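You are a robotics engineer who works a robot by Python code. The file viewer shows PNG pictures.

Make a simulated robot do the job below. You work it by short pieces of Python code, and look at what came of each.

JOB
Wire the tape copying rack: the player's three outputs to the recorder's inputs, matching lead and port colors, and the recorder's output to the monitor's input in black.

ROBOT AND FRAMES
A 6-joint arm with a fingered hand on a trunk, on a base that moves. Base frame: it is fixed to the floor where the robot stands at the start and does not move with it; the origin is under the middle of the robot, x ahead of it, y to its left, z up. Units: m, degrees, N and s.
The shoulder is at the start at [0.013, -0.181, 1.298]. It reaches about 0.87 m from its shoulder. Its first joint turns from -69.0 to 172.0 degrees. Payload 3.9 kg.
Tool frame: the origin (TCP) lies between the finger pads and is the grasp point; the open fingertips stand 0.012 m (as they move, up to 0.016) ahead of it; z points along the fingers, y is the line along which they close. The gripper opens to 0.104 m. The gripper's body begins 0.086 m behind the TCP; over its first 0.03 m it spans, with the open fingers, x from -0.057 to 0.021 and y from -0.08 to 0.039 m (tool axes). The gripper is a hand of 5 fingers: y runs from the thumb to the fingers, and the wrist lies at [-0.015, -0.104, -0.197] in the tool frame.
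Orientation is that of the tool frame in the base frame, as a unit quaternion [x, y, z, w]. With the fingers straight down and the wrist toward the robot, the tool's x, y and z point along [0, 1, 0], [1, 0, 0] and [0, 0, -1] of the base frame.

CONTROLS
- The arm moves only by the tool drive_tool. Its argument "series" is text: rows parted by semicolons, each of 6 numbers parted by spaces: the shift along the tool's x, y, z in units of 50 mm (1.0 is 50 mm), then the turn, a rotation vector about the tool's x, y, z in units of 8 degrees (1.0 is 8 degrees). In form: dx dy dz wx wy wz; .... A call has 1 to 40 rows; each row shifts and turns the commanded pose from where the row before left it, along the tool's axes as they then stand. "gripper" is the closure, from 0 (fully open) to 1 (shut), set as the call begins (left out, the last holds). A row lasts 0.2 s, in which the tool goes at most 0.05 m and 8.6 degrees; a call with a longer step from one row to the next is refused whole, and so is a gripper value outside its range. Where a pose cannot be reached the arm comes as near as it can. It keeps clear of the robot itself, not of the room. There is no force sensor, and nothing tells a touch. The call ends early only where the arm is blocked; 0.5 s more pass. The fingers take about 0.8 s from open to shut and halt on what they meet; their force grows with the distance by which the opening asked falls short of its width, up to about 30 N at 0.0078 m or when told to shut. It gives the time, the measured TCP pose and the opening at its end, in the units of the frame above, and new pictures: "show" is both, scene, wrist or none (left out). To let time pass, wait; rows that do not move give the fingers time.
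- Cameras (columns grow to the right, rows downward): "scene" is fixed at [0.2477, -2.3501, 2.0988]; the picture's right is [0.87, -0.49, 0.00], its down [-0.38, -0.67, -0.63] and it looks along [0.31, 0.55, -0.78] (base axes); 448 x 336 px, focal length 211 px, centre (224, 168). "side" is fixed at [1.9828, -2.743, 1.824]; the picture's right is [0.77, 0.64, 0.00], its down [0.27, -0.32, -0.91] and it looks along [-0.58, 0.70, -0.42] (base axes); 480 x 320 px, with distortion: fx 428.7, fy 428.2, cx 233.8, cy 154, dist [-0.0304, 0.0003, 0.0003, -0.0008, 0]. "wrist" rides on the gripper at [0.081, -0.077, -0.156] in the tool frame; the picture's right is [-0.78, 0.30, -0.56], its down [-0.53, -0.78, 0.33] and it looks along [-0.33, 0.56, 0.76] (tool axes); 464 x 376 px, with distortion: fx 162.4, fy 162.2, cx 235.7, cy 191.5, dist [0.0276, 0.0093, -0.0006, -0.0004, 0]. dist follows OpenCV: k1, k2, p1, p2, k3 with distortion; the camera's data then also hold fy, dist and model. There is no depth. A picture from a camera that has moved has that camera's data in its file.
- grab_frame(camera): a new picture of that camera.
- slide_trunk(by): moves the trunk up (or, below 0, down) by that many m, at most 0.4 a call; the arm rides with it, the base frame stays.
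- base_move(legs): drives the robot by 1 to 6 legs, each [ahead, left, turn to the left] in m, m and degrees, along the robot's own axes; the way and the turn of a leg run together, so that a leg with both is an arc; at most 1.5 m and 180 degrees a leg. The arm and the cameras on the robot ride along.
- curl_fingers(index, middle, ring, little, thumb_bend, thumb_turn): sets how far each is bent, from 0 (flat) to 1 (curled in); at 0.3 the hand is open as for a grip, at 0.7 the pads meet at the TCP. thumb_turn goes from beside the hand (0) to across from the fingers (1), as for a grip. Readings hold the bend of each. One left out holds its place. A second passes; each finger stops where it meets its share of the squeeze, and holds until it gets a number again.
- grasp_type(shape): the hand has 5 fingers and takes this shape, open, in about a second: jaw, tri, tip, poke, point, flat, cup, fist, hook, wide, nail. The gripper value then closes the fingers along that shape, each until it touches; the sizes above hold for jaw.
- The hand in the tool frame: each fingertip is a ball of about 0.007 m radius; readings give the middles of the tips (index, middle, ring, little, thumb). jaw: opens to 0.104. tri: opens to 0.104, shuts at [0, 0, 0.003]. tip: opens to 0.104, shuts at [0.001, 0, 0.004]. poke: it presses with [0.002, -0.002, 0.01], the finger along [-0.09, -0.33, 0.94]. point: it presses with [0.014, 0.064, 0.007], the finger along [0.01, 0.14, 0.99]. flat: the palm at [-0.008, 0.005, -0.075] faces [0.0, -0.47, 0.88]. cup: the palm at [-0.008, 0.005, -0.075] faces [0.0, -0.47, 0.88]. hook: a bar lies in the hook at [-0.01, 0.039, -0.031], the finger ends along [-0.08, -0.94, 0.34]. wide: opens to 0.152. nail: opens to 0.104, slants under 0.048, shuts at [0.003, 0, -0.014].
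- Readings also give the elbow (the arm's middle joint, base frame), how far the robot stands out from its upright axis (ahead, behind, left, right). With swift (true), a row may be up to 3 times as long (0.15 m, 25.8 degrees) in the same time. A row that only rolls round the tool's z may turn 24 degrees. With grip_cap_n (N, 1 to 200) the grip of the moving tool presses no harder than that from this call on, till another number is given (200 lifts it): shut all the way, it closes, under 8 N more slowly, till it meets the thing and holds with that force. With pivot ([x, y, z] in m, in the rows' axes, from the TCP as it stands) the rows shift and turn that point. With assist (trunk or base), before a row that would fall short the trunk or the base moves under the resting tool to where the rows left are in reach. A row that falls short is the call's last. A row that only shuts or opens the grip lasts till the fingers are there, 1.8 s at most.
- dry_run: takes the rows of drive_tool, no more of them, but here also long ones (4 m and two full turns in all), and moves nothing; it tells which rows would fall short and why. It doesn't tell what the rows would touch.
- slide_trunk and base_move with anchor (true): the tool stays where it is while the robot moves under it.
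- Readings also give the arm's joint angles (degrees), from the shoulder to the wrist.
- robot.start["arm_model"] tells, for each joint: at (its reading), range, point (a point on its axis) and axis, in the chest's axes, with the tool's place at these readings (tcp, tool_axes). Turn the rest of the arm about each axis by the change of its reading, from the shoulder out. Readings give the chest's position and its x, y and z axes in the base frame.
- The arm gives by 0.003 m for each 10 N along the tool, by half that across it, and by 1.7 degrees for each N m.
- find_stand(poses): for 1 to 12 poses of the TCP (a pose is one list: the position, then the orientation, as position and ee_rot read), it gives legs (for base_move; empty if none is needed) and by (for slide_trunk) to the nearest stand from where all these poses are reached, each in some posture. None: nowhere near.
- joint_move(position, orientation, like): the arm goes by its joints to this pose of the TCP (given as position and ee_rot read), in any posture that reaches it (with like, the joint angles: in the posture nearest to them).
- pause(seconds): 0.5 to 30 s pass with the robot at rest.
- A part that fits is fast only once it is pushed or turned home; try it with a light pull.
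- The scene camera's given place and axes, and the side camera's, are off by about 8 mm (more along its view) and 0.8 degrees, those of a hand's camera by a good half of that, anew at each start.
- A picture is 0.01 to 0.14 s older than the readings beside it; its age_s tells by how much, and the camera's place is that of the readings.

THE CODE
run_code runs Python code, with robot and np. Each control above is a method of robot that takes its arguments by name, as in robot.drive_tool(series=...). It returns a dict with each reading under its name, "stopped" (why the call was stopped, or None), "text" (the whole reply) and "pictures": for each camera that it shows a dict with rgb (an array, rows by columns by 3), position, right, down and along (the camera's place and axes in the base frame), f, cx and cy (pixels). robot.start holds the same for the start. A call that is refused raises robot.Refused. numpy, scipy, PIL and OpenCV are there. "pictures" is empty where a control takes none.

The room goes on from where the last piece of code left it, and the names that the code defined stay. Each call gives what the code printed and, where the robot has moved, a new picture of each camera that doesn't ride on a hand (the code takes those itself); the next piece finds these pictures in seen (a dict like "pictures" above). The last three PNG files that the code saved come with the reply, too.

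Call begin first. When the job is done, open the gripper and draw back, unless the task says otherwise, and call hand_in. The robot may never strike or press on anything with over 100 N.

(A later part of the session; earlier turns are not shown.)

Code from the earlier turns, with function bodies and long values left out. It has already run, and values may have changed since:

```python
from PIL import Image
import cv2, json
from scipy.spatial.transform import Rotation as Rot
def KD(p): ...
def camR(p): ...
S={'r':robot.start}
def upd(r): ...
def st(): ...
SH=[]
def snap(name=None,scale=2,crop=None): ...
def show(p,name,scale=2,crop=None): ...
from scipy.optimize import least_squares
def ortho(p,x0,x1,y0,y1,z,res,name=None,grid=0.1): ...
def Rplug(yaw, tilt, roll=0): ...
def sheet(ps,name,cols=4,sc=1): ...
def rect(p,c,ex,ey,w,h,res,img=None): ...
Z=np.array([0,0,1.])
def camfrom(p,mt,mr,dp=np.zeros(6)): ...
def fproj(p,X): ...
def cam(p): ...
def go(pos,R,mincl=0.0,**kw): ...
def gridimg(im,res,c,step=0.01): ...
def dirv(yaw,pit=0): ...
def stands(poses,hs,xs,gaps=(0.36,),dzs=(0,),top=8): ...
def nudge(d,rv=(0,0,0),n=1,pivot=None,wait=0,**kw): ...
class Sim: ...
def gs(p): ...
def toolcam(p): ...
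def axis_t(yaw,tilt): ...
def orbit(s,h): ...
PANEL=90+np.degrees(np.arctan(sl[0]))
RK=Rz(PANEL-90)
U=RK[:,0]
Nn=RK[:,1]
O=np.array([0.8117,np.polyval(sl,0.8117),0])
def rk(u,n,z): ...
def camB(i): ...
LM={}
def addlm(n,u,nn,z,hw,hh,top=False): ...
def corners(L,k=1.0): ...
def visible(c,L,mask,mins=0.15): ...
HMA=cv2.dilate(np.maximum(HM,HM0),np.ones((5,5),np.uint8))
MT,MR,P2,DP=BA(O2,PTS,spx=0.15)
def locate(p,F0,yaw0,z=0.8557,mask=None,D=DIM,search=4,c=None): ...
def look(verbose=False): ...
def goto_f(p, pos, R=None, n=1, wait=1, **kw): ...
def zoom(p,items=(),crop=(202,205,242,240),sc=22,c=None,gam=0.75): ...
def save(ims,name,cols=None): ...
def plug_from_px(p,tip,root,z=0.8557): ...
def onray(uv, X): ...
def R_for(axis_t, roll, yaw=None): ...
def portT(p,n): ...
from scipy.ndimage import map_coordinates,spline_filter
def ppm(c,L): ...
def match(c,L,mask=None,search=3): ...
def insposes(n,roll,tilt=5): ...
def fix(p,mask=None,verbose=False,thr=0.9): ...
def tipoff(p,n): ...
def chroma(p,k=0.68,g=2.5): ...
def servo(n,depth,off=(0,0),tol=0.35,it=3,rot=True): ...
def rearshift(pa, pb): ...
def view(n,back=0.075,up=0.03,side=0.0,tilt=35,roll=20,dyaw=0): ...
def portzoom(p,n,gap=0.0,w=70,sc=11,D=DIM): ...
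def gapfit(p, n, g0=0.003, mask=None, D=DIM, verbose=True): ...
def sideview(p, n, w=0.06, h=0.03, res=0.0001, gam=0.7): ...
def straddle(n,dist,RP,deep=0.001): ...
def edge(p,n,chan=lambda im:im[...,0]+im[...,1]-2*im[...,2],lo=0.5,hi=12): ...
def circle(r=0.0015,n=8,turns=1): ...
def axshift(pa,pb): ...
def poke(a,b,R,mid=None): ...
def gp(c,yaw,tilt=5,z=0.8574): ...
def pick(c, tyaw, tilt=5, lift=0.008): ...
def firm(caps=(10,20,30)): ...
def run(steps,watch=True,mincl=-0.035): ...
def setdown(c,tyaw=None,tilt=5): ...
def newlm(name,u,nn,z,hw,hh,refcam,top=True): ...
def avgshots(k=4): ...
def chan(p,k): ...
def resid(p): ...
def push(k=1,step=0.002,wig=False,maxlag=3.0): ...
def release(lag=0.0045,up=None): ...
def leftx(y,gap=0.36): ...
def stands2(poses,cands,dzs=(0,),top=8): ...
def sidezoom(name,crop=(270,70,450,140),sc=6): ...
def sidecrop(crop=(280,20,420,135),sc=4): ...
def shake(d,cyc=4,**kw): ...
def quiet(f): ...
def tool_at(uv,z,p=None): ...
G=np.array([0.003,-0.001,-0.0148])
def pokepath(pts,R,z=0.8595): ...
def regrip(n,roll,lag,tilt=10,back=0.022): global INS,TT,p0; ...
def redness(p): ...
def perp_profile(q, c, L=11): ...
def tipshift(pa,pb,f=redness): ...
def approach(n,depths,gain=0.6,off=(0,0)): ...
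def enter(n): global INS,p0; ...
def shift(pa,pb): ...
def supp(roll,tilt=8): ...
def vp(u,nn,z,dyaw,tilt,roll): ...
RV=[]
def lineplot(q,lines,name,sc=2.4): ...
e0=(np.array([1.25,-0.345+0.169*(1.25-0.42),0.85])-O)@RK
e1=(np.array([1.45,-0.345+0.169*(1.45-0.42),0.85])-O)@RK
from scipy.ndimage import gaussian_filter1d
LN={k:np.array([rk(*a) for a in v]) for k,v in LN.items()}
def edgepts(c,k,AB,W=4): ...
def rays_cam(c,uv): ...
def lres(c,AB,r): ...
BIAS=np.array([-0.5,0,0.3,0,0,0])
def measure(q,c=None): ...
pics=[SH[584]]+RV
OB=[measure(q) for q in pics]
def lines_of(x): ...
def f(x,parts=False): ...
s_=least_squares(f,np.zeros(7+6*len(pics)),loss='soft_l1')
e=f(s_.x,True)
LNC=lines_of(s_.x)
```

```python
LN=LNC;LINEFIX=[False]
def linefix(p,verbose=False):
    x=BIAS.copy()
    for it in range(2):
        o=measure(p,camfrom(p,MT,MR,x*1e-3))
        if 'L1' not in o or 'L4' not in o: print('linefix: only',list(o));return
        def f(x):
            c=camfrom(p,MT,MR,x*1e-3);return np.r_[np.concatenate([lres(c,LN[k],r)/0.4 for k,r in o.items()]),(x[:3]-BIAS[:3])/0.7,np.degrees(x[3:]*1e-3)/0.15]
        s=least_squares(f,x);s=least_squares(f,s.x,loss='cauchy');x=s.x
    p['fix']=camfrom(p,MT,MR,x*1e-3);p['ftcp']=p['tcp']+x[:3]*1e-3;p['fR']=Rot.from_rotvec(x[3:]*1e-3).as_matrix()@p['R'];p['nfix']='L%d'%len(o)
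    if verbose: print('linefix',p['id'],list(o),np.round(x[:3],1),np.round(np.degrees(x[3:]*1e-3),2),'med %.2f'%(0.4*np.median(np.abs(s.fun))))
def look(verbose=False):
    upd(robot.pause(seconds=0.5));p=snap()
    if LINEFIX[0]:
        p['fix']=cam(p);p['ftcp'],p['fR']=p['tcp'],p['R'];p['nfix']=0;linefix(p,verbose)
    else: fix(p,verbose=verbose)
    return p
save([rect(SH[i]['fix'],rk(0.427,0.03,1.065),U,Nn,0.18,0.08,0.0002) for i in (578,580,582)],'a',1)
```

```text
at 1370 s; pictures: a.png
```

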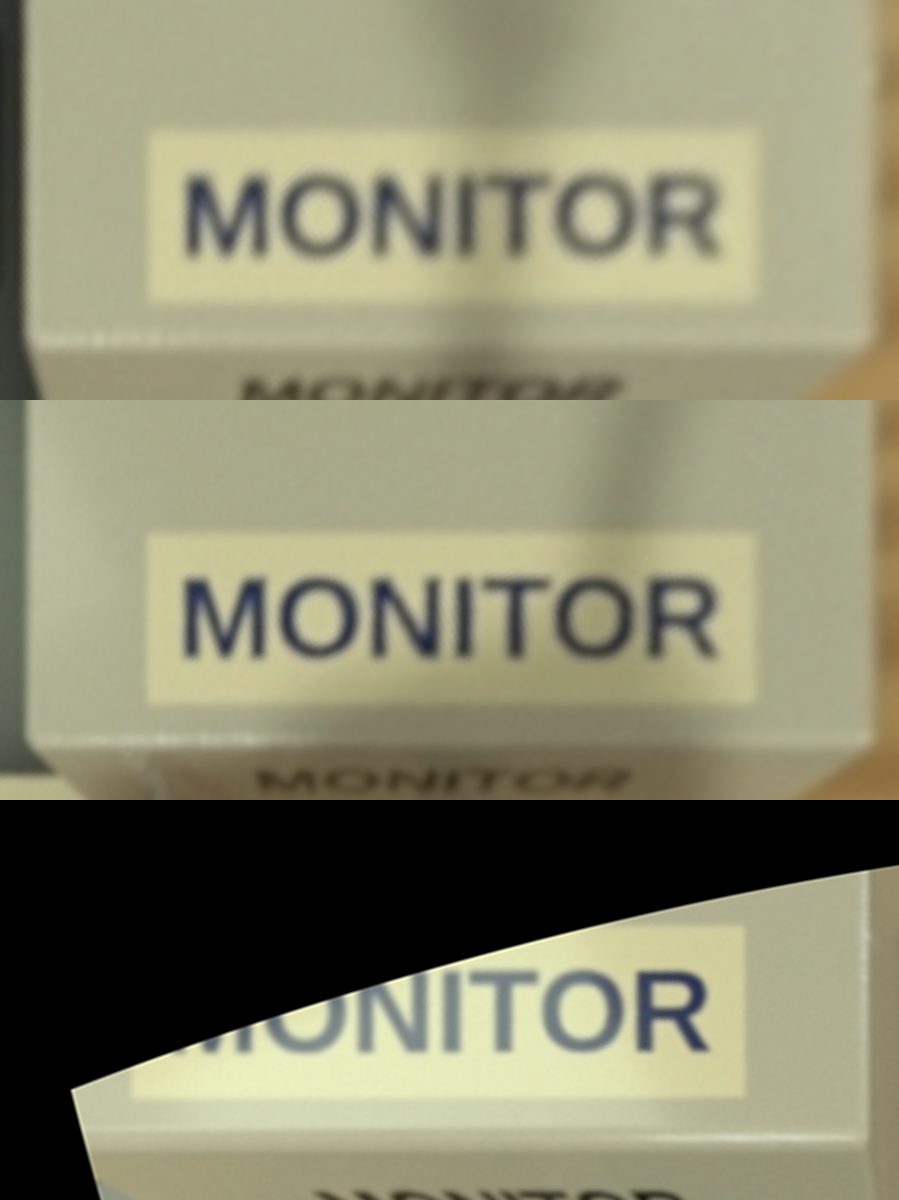

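```python
NEW={}
ref=SH[580]['fix']
for j,u in enumerate([0.382,0.401,0.419,0.437,0.455,0.473]): newlm('mt%d'%j,u,0.026,1.0675,0.011,0.012,ref)
cands=[i for i in range(len(SH)) if i in DP or (not isinstance(SH[i].get('nfix',0),str) and SH[i].get('nfix',0)>=9)]
cams={i:(camB(i) if i in DP else SH[i]['fix']) for i in cands}
cams={i:c for i,c in cams.items() if c['position'][2]>1.09}
for rep in range(2):
    obs={k:[] for k in NEW}
    for i,c in cams.items():
        for k,L in NEW.items():
            if visible(c,L,HMA)<0.22: continue
            f_m=match(c,L,HMA,search=2)
            if f_m is not None and f_m[1]>0.85: obs[k].append((i,f_m[0],f_m[1]))
    for k,L in NEW.items():
        o=obs[k]
        def res(x): return np.concatenate([fproj(cams[i],L['X0']+x*1e-3)[0]-uv for i,uv,_ in o])
        s_=least_squares(res,np.zeros(3),loss='soft_l1',f_scale=0.2)
        L['X']=L['X0']+s_.x*1e-3
        if rep: print(k,[i for i,_,_ in o],np.round((L['X']-O)@RK*1e3,2),'rms',np.sqrt(np.mean(res(s_.x)**2)).round(2),'sd',np.sqrt(np.diag(np.linalg.inv(s_.jac.T@s_.jac))).round(2)*0.15)
```

```text
mt0 [10, 388, 578, 580] [ 381.84   26.18 1067.05] rms 0.06 sd [0.0855 0.087  0.063 ]
mt1 [10, 578, 580] [ 400.88   26.16 1067.18] rms 0.05 sd [0.084  0.1635 0.132 ]
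mt2 [8, 10, 578, 580] [ 418.92   26.12 1067.19] rms 0.05 sd [0.0795 0.153  0.114 ]
mt3 [10, 578, 580] [ 436.92   26.12 1067.23] rms 0.07 sd [0.078  0.1695 0.1185]
mt4 [8, 10, 578, 580] [ 454.89   26.13 1067.24] rms 0.08 sd [0.0705 0.171  0.1065]
mt5 [8, 578, 580, 582] [ 473.01   26.14 1067.32] rms 0.03 sd [0.0765 0.1395 0.12  ]
at 1370 s; pictures: none, as the robot has not moved
```

```python
for k,L in NEW.items(): LM[k]=L
s=Sim();s.base(0.91,-0.76,100,True).arm(*vp(0.47,-0.12,0.99,0,25,35)).arm(*gp([1.22,-0.22],108,22,z=1.01)).base(0.65,-0.80,100).base(0.33,-0.76,97).arm(*gp([0.68,-0.17],125,8,z=0.97))
assert s.ok
run(s.steps,watch=False);upd(robot.grasp_type(shape='poke'))
p=look(True);show(p,'b',2);ortho(p['fix'],0.42,0.85,-0.28,0.08,0.853,0.00045,'a',0.02);
```

```text
anch m 24 cl 0.001 [ 27  39  67  52 -91  97] tcp [ 1.268 -0.186  0.888] base [  0.91  -0.76 100.  ] gap 0.491 ahead/right [0.5  0.45]
arm m 19 cl 0.009 [ 13  42 103  34 -96 125] tcp [ 1.266 -0.202  0.977] base [  0.91  -0.76 100.  ] gap 0.491 ahead/right [0.49 0.45]
arm m 12 cl 0.088 [ 16  16 109 -18 -98  82] tcp [ 1.219 -0.217  0.996] base [  0.91  -0.76 100.  ] gap 0.491 ahead/right [0.48 0.4 ]
base m 17 cl 0.107 [ 16  16 109 -18 -98  82] tcp [ 0.959 -0.257  0.996] base [  0.65  -0.8  100.  ] gap 0.487 ahead/right [0.48 0.4 ]
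base m 17 cl 0.116 [ 16  16 109 -18 -98  82] tcp [ 0.667 -0.234  0.996] base [ 0.33 -0.76 97.  ] gap 0.425 ahead/right [0.48 0.4 ]
arm m 18 cl 0.075 [ 26  17  87 -11 -88  58] tcp [ 0.68  -0.17   0.955] base [ 0.33 -0.76 97.  ] gap 0.425 ahead/right [0.54 0.42]
base 1372.5 [1.2694, -0.1849, 0.8869] [0.9066, -0.7634, 99.3] gap 23.1 [ 29  38   0  66  51 -92  97]
arm 1374.2 [1.2654, -0.202, 0.9782] [0.9066, -0.7634, 99.3] gap 23.1 [ 15  42   0 104  33 -98 125]
arm 1377.1 [1.2207, -0.2167, 0.9962] [0.9066, -0.7634, 99.3] gap 23.1 [ 16  16   0 109 -18 -98  81]
base 1379.7 [0.9568, -0.2517, 0.9963] [0.65, -0.7997, 100.4] gap 23.1 [ 16  16   0 109 -18 -98  82]
base 1382.3 [0.6666, -0.232, 0.9957] [0.3295, -0.7595, 96.6] gap 23.1 [ 16  16   0 109 -18 -98  81]
arm 1383.9 [0.6798, -0.1706, 0.9557] [0.3296, -0.7595, 96.6] gap 23.1 [ 27  17   0  88 -12 -89  58]
fix 603 10 dp [-0.1 -0.6 -0.2] [-0.01 -0.1  -0.12] med px 0.09
at 1386 s; pictures: scene, side, b.png, a.png
```

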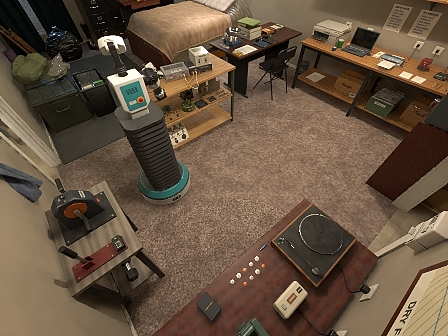

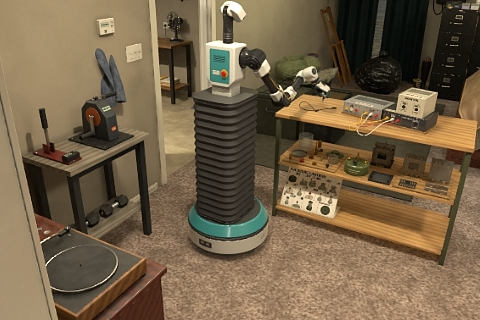

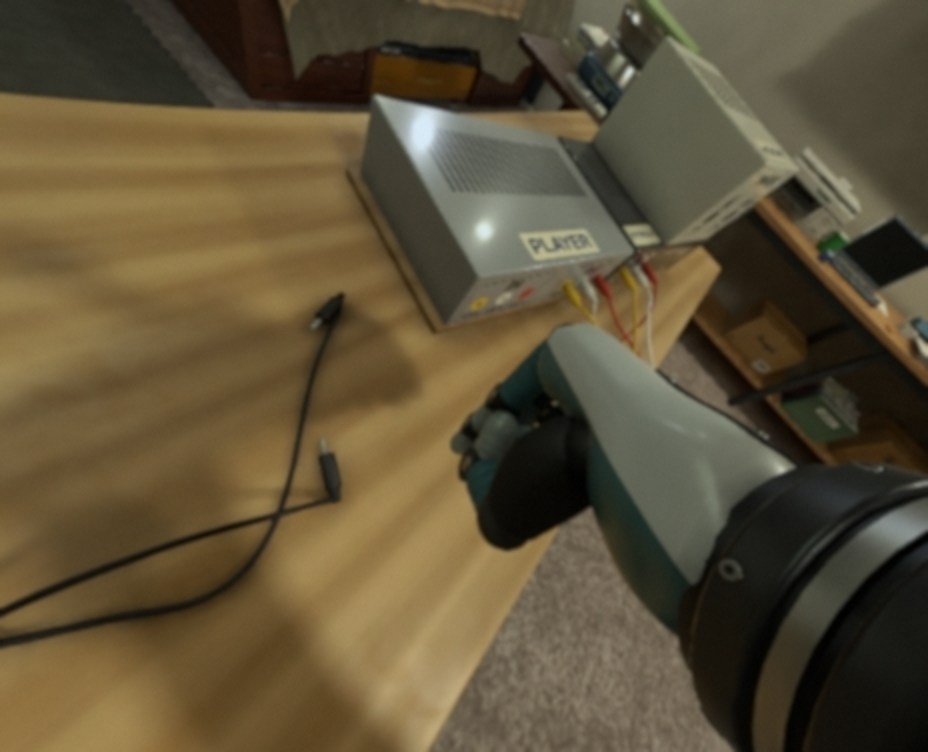

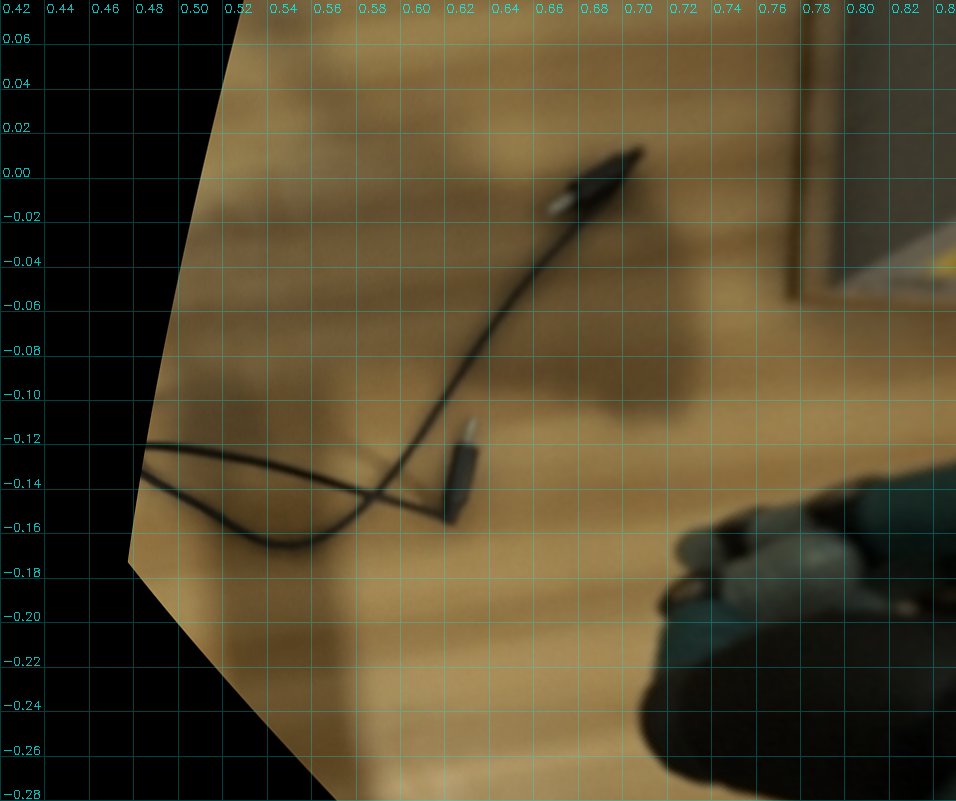

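```python
import inspect
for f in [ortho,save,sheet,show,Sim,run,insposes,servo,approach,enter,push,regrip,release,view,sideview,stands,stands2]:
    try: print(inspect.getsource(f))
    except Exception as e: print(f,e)
p=look(True)
st()
im=gridimg(rect(p['fix'],[0.60,-0.09,0.8557],[1,0,0],[0,1,0],0.36,0.28,0.0004),0.0004,[0.60,-0.09],0.02)
from PIL import Image
Image.fromarray(im).save('a.png')
Image.fromarray(cv2.resize(p['rgb'],None,fx=2,fy=2,interpolation=cv2.INTER_CUBIC)).save('b.png')
```

```text
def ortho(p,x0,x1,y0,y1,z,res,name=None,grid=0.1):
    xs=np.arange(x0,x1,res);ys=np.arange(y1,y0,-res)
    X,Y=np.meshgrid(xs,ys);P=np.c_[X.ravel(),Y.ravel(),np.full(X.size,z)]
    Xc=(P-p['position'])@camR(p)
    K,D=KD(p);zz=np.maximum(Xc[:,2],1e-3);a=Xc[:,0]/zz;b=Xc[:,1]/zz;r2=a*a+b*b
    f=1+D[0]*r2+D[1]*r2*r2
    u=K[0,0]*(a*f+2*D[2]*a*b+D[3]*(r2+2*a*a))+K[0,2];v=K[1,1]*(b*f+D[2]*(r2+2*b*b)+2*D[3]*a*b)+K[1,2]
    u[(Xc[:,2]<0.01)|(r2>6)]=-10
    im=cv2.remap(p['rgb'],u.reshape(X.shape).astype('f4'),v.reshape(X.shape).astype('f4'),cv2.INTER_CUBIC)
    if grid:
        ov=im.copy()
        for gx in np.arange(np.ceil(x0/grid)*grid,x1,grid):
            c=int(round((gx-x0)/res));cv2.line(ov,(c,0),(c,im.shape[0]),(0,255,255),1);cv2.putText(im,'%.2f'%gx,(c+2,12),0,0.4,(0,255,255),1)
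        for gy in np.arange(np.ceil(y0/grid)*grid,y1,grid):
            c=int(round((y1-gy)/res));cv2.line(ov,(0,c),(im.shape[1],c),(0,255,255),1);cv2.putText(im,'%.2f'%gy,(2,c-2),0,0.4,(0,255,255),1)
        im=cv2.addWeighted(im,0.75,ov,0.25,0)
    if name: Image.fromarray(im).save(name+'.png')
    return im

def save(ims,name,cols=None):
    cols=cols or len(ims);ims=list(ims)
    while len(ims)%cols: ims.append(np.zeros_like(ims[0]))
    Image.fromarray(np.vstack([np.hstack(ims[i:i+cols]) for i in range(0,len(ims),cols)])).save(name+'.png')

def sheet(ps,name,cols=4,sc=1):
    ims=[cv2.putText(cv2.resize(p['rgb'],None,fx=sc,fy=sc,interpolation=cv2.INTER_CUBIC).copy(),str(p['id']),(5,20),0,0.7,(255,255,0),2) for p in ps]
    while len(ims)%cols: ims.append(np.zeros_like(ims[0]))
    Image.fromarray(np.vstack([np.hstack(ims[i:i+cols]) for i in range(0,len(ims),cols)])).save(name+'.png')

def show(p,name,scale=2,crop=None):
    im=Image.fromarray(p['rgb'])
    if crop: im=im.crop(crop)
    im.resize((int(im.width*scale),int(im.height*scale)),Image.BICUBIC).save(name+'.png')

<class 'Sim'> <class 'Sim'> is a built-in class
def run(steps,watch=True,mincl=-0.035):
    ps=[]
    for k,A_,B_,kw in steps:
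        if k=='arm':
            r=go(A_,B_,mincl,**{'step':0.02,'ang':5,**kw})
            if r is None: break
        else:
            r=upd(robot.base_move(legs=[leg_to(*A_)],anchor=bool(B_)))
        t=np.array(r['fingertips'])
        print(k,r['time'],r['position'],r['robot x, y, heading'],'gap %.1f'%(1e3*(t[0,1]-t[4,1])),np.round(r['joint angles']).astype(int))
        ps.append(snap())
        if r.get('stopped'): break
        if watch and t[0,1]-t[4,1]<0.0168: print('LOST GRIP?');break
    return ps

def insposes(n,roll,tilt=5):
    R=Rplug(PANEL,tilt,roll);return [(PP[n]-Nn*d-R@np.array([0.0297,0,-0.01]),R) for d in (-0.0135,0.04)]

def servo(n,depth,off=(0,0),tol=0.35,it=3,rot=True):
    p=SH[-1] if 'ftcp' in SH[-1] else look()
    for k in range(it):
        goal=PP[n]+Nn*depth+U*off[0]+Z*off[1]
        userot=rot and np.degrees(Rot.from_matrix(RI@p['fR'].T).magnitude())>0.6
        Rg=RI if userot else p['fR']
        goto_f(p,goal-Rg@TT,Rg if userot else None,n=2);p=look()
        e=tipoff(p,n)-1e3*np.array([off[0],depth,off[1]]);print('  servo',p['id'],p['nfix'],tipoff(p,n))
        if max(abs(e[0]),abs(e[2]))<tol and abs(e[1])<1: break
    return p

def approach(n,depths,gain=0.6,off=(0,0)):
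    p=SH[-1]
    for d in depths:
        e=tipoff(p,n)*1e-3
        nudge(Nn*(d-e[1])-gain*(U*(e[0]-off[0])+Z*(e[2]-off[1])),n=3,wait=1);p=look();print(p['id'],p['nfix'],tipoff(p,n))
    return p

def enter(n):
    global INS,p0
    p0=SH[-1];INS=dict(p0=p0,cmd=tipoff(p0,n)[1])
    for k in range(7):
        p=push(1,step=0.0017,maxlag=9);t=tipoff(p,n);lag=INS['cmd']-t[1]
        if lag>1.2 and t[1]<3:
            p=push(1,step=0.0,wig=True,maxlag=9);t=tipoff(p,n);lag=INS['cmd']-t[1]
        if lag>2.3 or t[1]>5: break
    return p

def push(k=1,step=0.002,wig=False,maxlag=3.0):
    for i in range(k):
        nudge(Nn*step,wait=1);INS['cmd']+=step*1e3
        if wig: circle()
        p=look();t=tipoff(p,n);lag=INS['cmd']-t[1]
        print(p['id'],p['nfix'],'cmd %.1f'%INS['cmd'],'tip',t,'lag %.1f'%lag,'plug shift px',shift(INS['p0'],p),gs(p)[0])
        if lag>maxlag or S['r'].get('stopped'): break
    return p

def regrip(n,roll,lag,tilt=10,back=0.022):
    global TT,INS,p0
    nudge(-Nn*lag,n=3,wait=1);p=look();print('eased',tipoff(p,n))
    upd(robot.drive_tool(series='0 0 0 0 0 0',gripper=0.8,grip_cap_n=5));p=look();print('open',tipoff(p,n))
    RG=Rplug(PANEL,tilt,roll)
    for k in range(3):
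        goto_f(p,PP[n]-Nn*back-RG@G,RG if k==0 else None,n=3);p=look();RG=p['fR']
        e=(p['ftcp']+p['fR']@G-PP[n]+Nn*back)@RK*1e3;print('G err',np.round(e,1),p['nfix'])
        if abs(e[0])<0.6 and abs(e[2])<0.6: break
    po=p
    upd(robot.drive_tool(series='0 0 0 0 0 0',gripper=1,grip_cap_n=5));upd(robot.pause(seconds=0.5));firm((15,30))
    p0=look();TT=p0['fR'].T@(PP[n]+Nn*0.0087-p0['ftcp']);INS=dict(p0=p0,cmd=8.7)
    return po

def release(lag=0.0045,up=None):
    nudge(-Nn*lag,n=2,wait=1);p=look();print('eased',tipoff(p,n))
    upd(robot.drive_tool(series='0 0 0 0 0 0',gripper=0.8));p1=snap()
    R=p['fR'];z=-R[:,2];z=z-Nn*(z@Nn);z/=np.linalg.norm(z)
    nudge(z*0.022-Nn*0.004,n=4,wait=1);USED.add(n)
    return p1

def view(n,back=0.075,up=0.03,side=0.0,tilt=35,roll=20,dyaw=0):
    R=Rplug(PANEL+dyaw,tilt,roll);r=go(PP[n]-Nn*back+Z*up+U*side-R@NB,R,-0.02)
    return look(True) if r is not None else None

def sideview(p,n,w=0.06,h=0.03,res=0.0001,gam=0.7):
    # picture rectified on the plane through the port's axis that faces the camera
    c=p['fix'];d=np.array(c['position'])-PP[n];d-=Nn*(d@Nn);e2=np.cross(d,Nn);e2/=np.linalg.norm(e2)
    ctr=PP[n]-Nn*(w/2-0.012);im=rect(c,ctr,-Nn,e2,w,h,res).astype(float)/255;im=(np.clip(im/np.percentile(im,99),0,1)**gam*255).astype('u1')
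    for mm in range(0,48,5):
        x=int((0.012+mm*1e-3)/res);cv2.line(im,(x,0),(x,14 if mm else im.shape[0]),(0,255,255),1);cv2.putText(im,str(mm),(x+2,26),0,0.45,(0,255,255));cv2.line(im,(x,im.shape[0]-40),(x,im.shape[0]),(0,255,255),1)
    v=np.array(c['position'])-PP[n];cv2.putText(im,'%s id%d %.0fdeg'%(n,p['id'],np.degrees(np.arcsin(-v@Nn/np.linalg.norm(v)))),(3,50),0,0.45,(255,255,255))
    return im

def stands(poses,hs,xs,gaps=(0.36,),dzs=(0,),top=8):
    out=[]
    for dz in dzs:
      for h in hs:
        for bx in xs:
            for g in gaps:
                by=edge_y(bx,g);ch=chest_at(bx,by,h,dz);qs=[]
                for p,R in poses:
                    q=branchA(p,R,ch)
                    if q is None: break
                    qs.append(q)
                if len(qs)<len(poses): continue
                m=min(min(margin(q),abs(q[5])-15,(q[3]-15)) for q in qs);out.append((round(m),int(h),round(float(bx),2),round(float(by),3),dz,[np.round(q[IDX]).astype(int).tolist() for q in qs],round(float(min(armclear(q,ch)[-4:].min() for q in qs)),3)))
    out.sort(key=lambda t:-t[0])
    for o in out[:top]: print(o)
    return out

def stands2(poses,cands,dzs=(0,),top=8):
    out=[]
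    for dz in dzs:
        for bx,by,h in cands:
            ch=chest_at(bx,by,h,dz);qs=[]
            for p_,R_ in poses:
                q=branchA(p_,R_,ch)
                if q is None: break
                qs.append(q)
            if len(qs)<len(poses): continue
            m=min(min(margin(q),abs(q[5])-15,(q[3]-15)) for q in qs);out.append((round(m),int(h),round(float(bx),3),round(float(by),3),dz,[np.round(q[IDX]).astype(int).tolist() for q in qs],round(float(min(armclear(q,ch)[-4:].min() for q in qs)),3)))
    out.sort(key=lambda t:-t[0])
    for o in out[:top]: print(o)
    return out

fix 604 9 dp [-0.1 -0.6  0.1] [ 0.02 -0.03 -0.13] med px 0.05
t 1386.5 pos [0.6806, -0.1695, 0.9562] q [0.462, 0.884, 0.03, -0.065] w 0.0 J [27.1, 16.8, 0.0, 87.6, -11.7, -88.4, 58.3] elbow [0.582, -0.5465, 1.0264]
at 1386 s; pictures: scene, side, a.png, b.png
```

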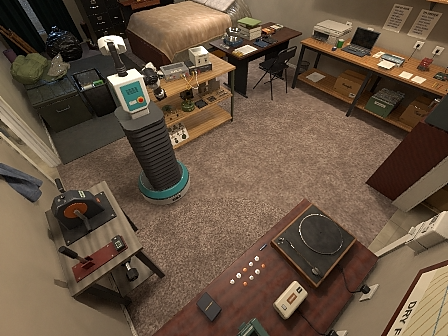

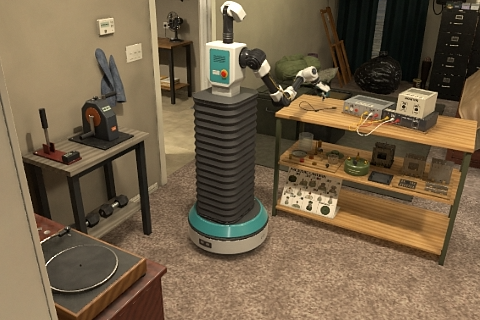

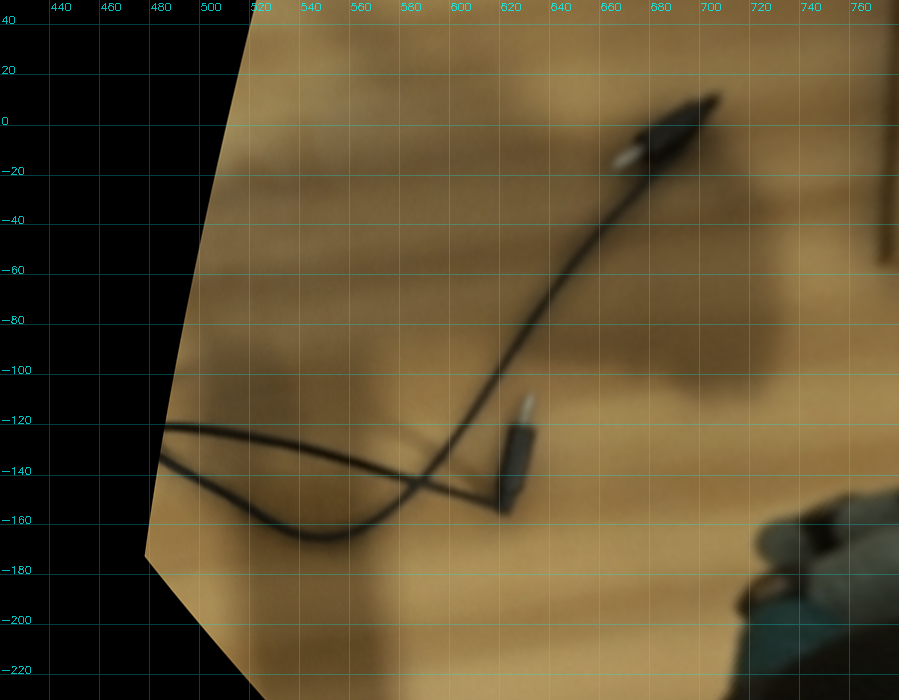

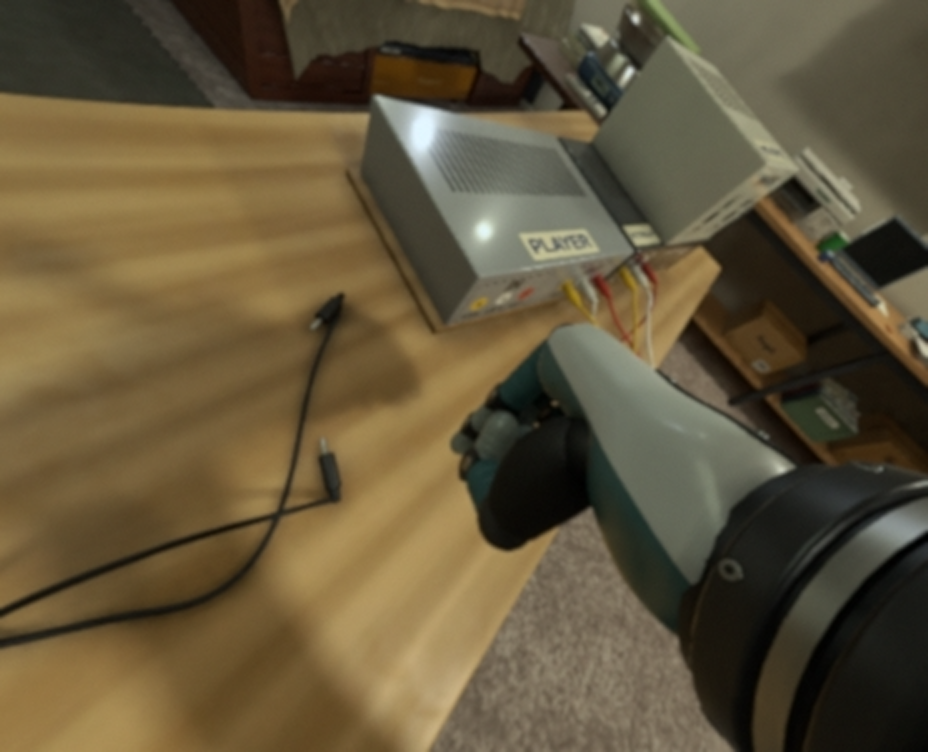

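```python
o=poke((0.609,-0.137),(0.652,-0.146),Rplug(100,5))
print(o is None)
if o:
    p=look(True)
    im=gridimg(rect(p['fix'],[0.64,-0.12,0.8557],[1,0,0],[0,1,0],0.2,0.16,0.00025),0.00025,[0.64,-0.12],0.01)
    Image.fromarray(im).save('a.png')
    sheet([o[0],o[1],p],'b',3)
st()
```

```text
fix 605 5 dp [ 0.3 -0.7  0.2] [ 0.02  0.06 -0.05] med px 0.05
False
fix 608 5 dp [ 0.3 -1.1  0.1] [ 0.02  0.04 -0.06] med px 0.03
t 1393.2 pos [0.6423, -0.1463, 0.8942] q [0.642, 0.766, 0.028, -0.032] w 0.0 J [37.3, 5.3, 0.0, 59.7, -32.3, -87.6, 84.4] elbow [0.5143, -0.5028, 1.0485]
at 1393 s; pictures: scene, side, a.png, b.png
```

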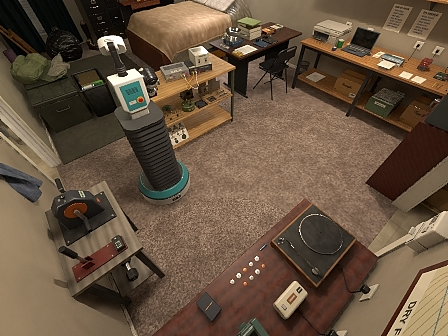

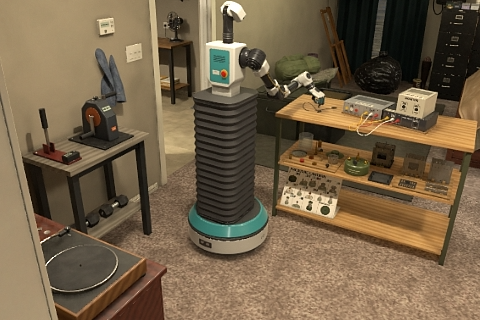

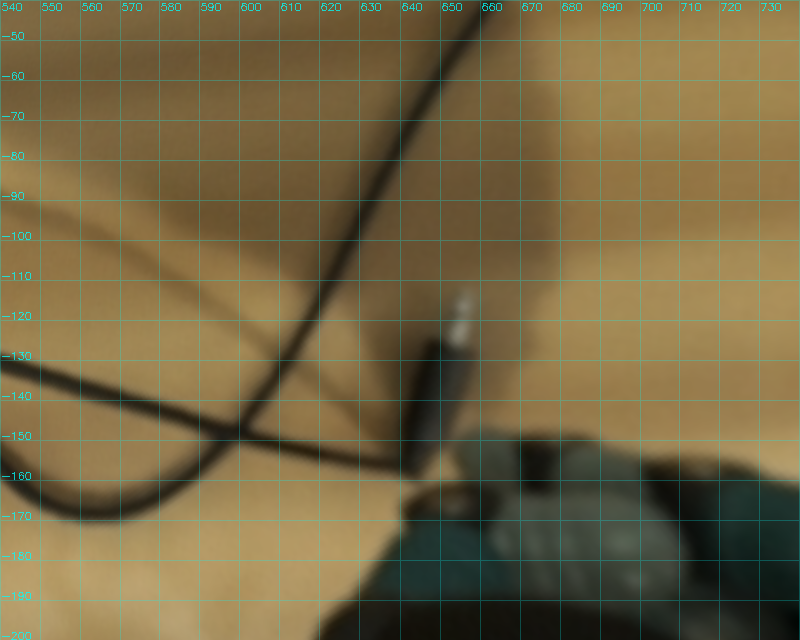

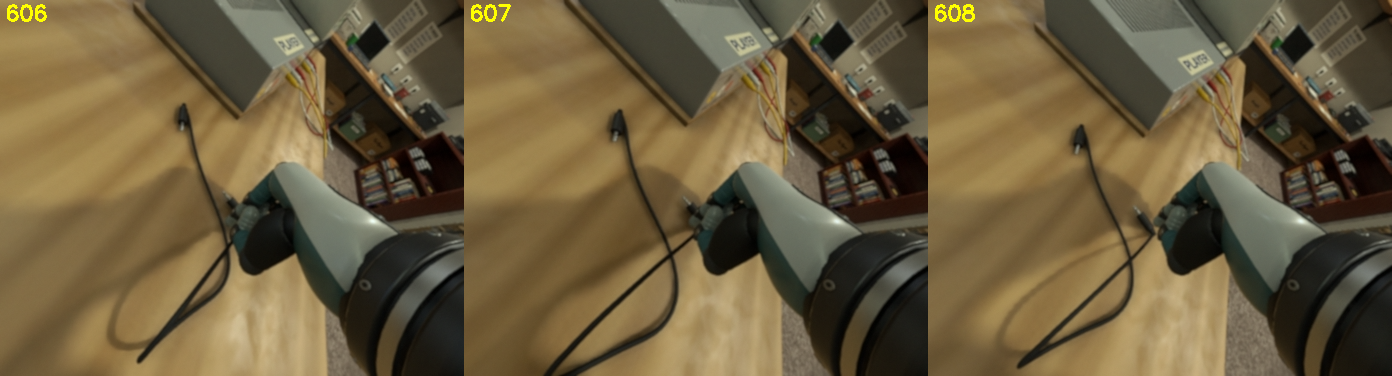

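```python
pa=SH[-1]
go(np.array([0.66,-0.20,0.93]),Rplug(135,8),-0.05)
pb=look(True)
print(pa['fix']['position'],pb['fix']['position'])
ims=[gridimg(rect(q['fix'],[0.58,-0.13,0.852],[1,0,0],[0,1,0],0.28,0.2,0.0004),0.0004,[0.58,-0.13],0.02) for q in (pa,pb)]
save(ims,'a')
sheet([pa,pb],'b',2,sc=1.5)
```

```text
fix 609 11 dp [-0.1 -0.3 -0.2] [ 0.02  0.1  -0.12] med px 0.04
[ 0.5536 -0.0939  1.0579] [ 0.5631 -0.2157  1.0959]
at 1396 s; pictures: scene, side, a.png, b.png
```

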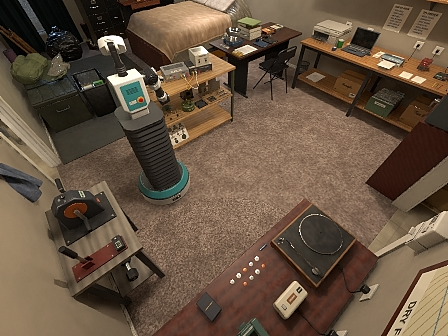

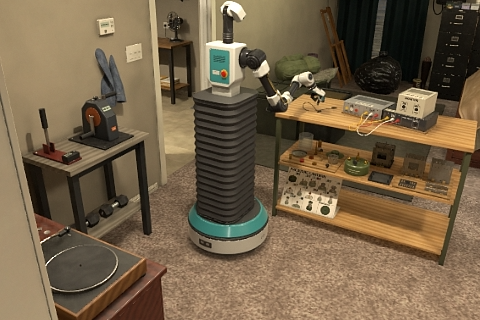

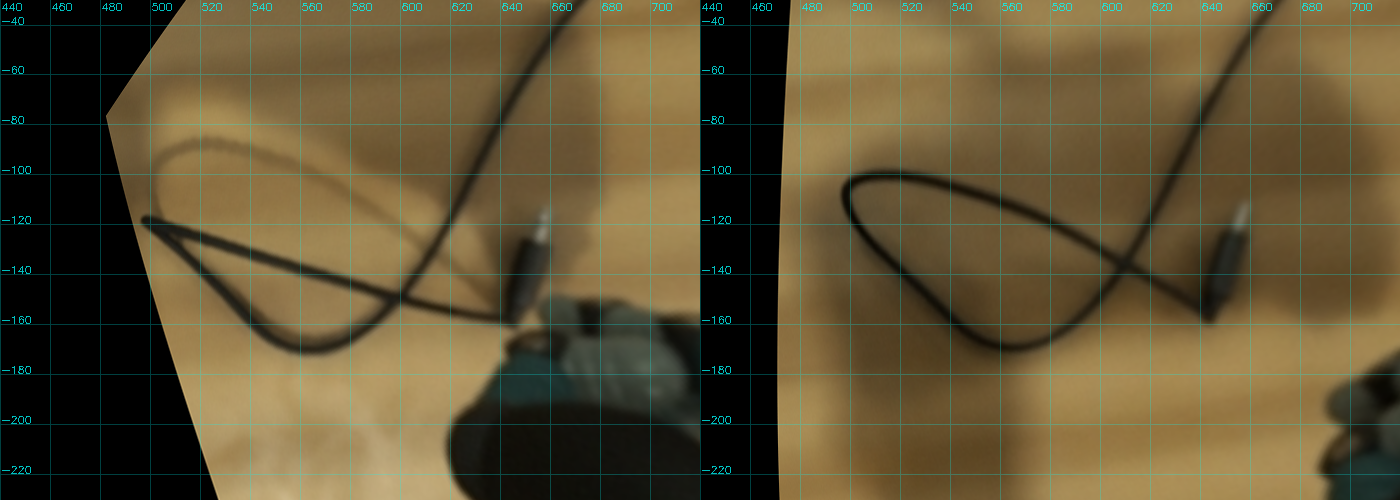

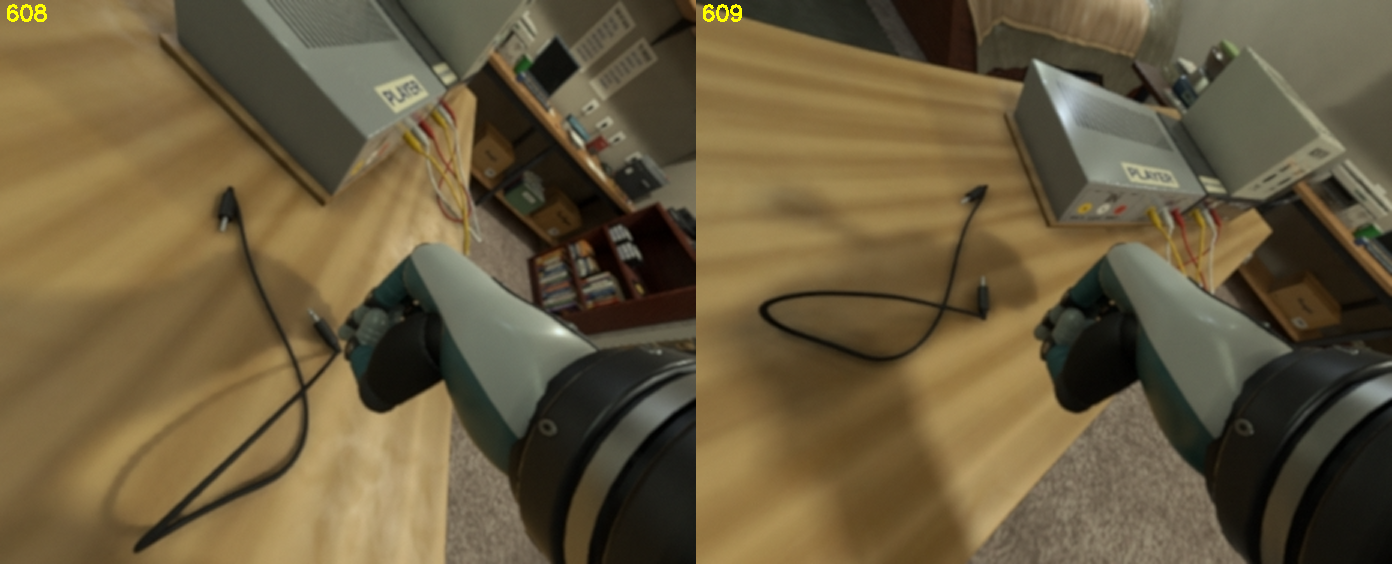

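```python
o=poke((0.634,-0.139),(0.678,-0.155),Rplug(100,5))
print(o is None)
if o:
    p=look(True)
    ims=[gridimg(rect(q,[0.66,-0.13,0.8557],[1,0,0],[0,1,0],0.16,0.14,0.00025),0.00025,[0.66,-0.13],0.01) for q in (cam(o[1]),p['fix'])]
    save(ims,'a')
    sheet([o[0],o[1],p],'b',3)
st()
```

```text
fix 610 5 dp [-0.1 -1.  -1.1] [-0.02  0.13 -0.1 ] med px 0.07
False
fix 613 7 dp [-0.6 -0.4 -0.7] [ 0.01  0.12 -0.02] med px 0.06
t 1403.6 pos [0.6675, -0.1564, 0.8957] q [0.641, 0.767, 0.029, -0.032] w 0.0 J [35.3, 8.2, 0.0, 62.9, -29.5, -88.0, 82.6] elbow [0.5288, -0.511, 1.0453]
at 1404 s; pictures: scene, side, a.png, b.png
```

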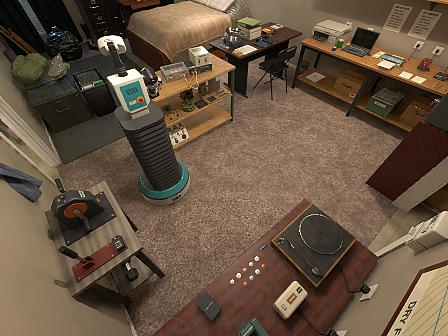

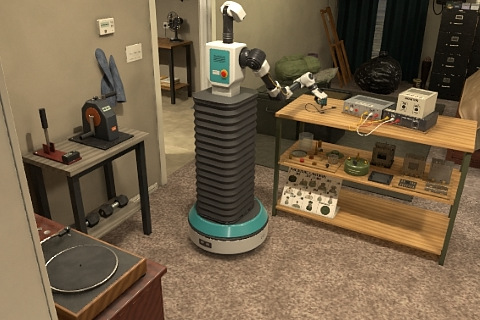

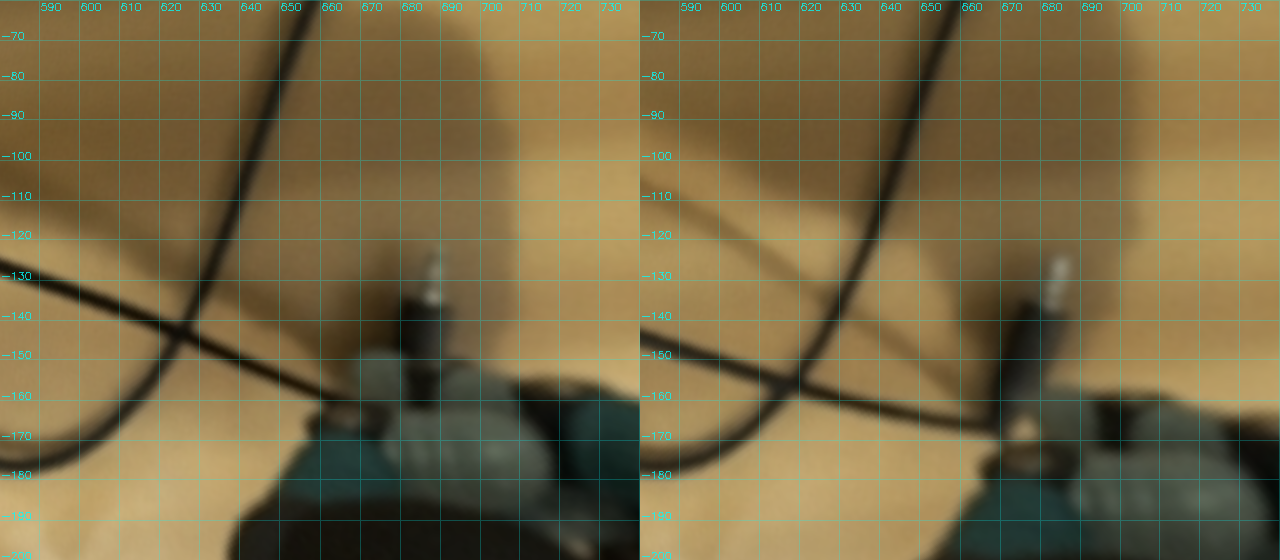

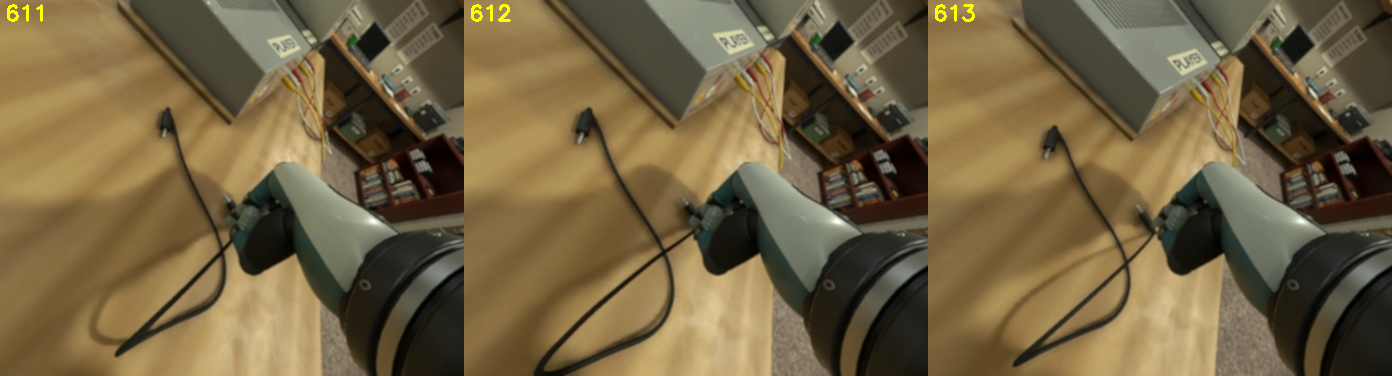

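```python
nudge([0,0,0.03],n=2)
upd(robot.grasp_type(shape='nail'))
upd(robot.drive_tool(series='0 0 0 0 0 0',gripper=0.78,grip_cap_n=5))
r=go(*gp((0.677,-0.152),73,7.5,z=0.885),-0.04)
st()
p=look(True)
im=gridimg(rect(p['fix'],[0.67,-0.145,0.8557],[1,0,0],[0,1,0],0.12,0.10,0.000125),0.000125,[0.67,-0.145],0.005)
Image.fromarray(im).save('a.png');show(p,'b')
print(S['r']['fingertips'])
```

```text
t 1409.2 pos [0.676, -0.1514, 0.8708] q [0.803, 0.592, 0.051, -0.039] w 0.0225 J [46.4, 6.9, 0.0, 38.3, -32.3, -90.9, 112.7] elbow [0.5188, -0.4647, 1.0911]
fix: only []
[[0.003, 0.019, -0.0126], [-0.0085, -0.0043, -0.0474], [-0.0251, -0.0076, -0.0544], [-0.0358, -0.0088, -0.0622], [0.0026, -0.0194, -0.0146]]
at 1410 s; pictures: scene, side, a.png, b.png
```

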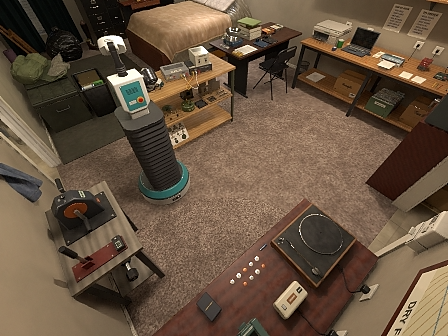

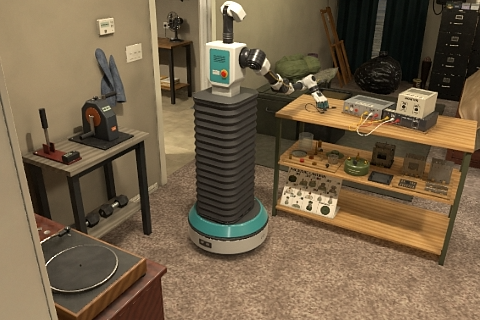

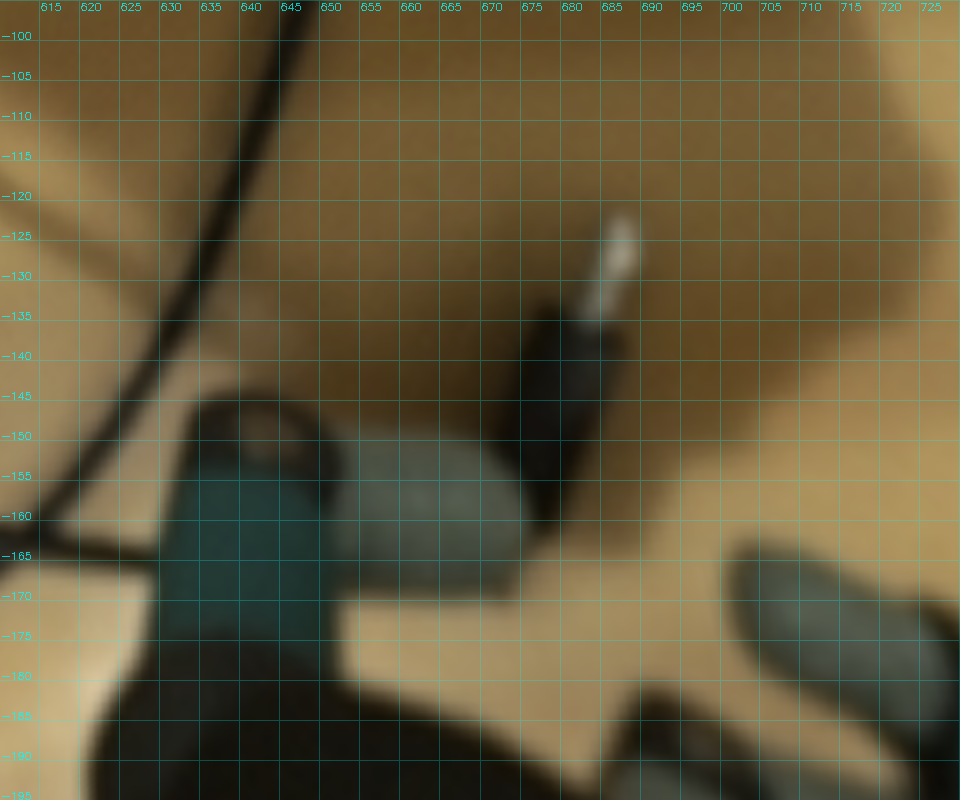

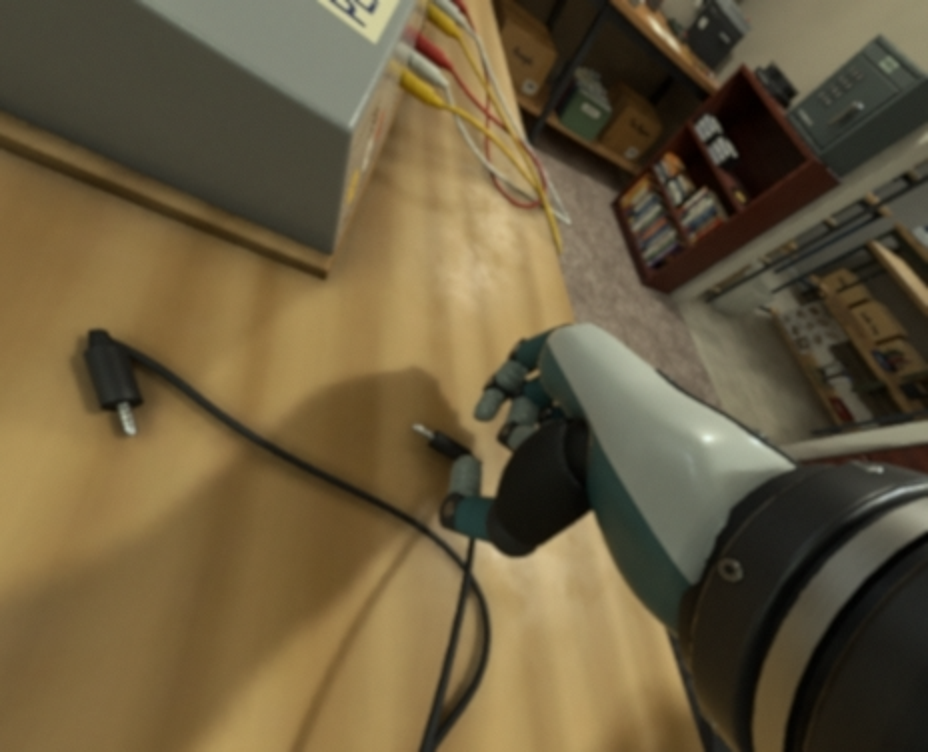

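```python
F=np.array([0.6828,-0.1357]);yaw=72
c=F-dirv(np.radians(yaw))[:2]*0.016
print(c)
o=pick(c,yaw,tilt=7.5)
p=firm((10,15))
ims=[cv2.resize(q['rgb'][170:280,180:290],None,fx=4,fy=4,interpolation=cv2.INTER_CUBIC) for q in list(o)+[p]]
save(ims,'a',4);show(p,'b')
st()
```

```text
[ 0.6779 -0.1509]
fix: only []
hover err [-1.6 -0.2 -1.3]
('gap 22.3', [0.0041, 0.009, -0.0133], [0.0038, -0.0132, -0.0151])
('gap 21.8', [0.0043, 0.0085, -0.0129], [0.0038, -0.0132, -0.0151])
10 ('gap 21.5', [0.0055, 0.0082, -0.0132], [0.002, -0.0129, -0.0149])
15 ('gap 20.9', [0.004, 0.0078, -0.0129], [0.002, -0.0129, -0.0149])
t 1415.6 pos [0.6792, -0.1505, 0.8513] q [0.807, 0.587, 0.055, -0.04] w 0.0044 J [47.7, 7.0, 0.0, 32.0, -32.5, -86.8, 116.0] elbow [0.5193, -0.4631, 1.0968]
at 1416 s; pictures: scene, side, a.png, b.png
```

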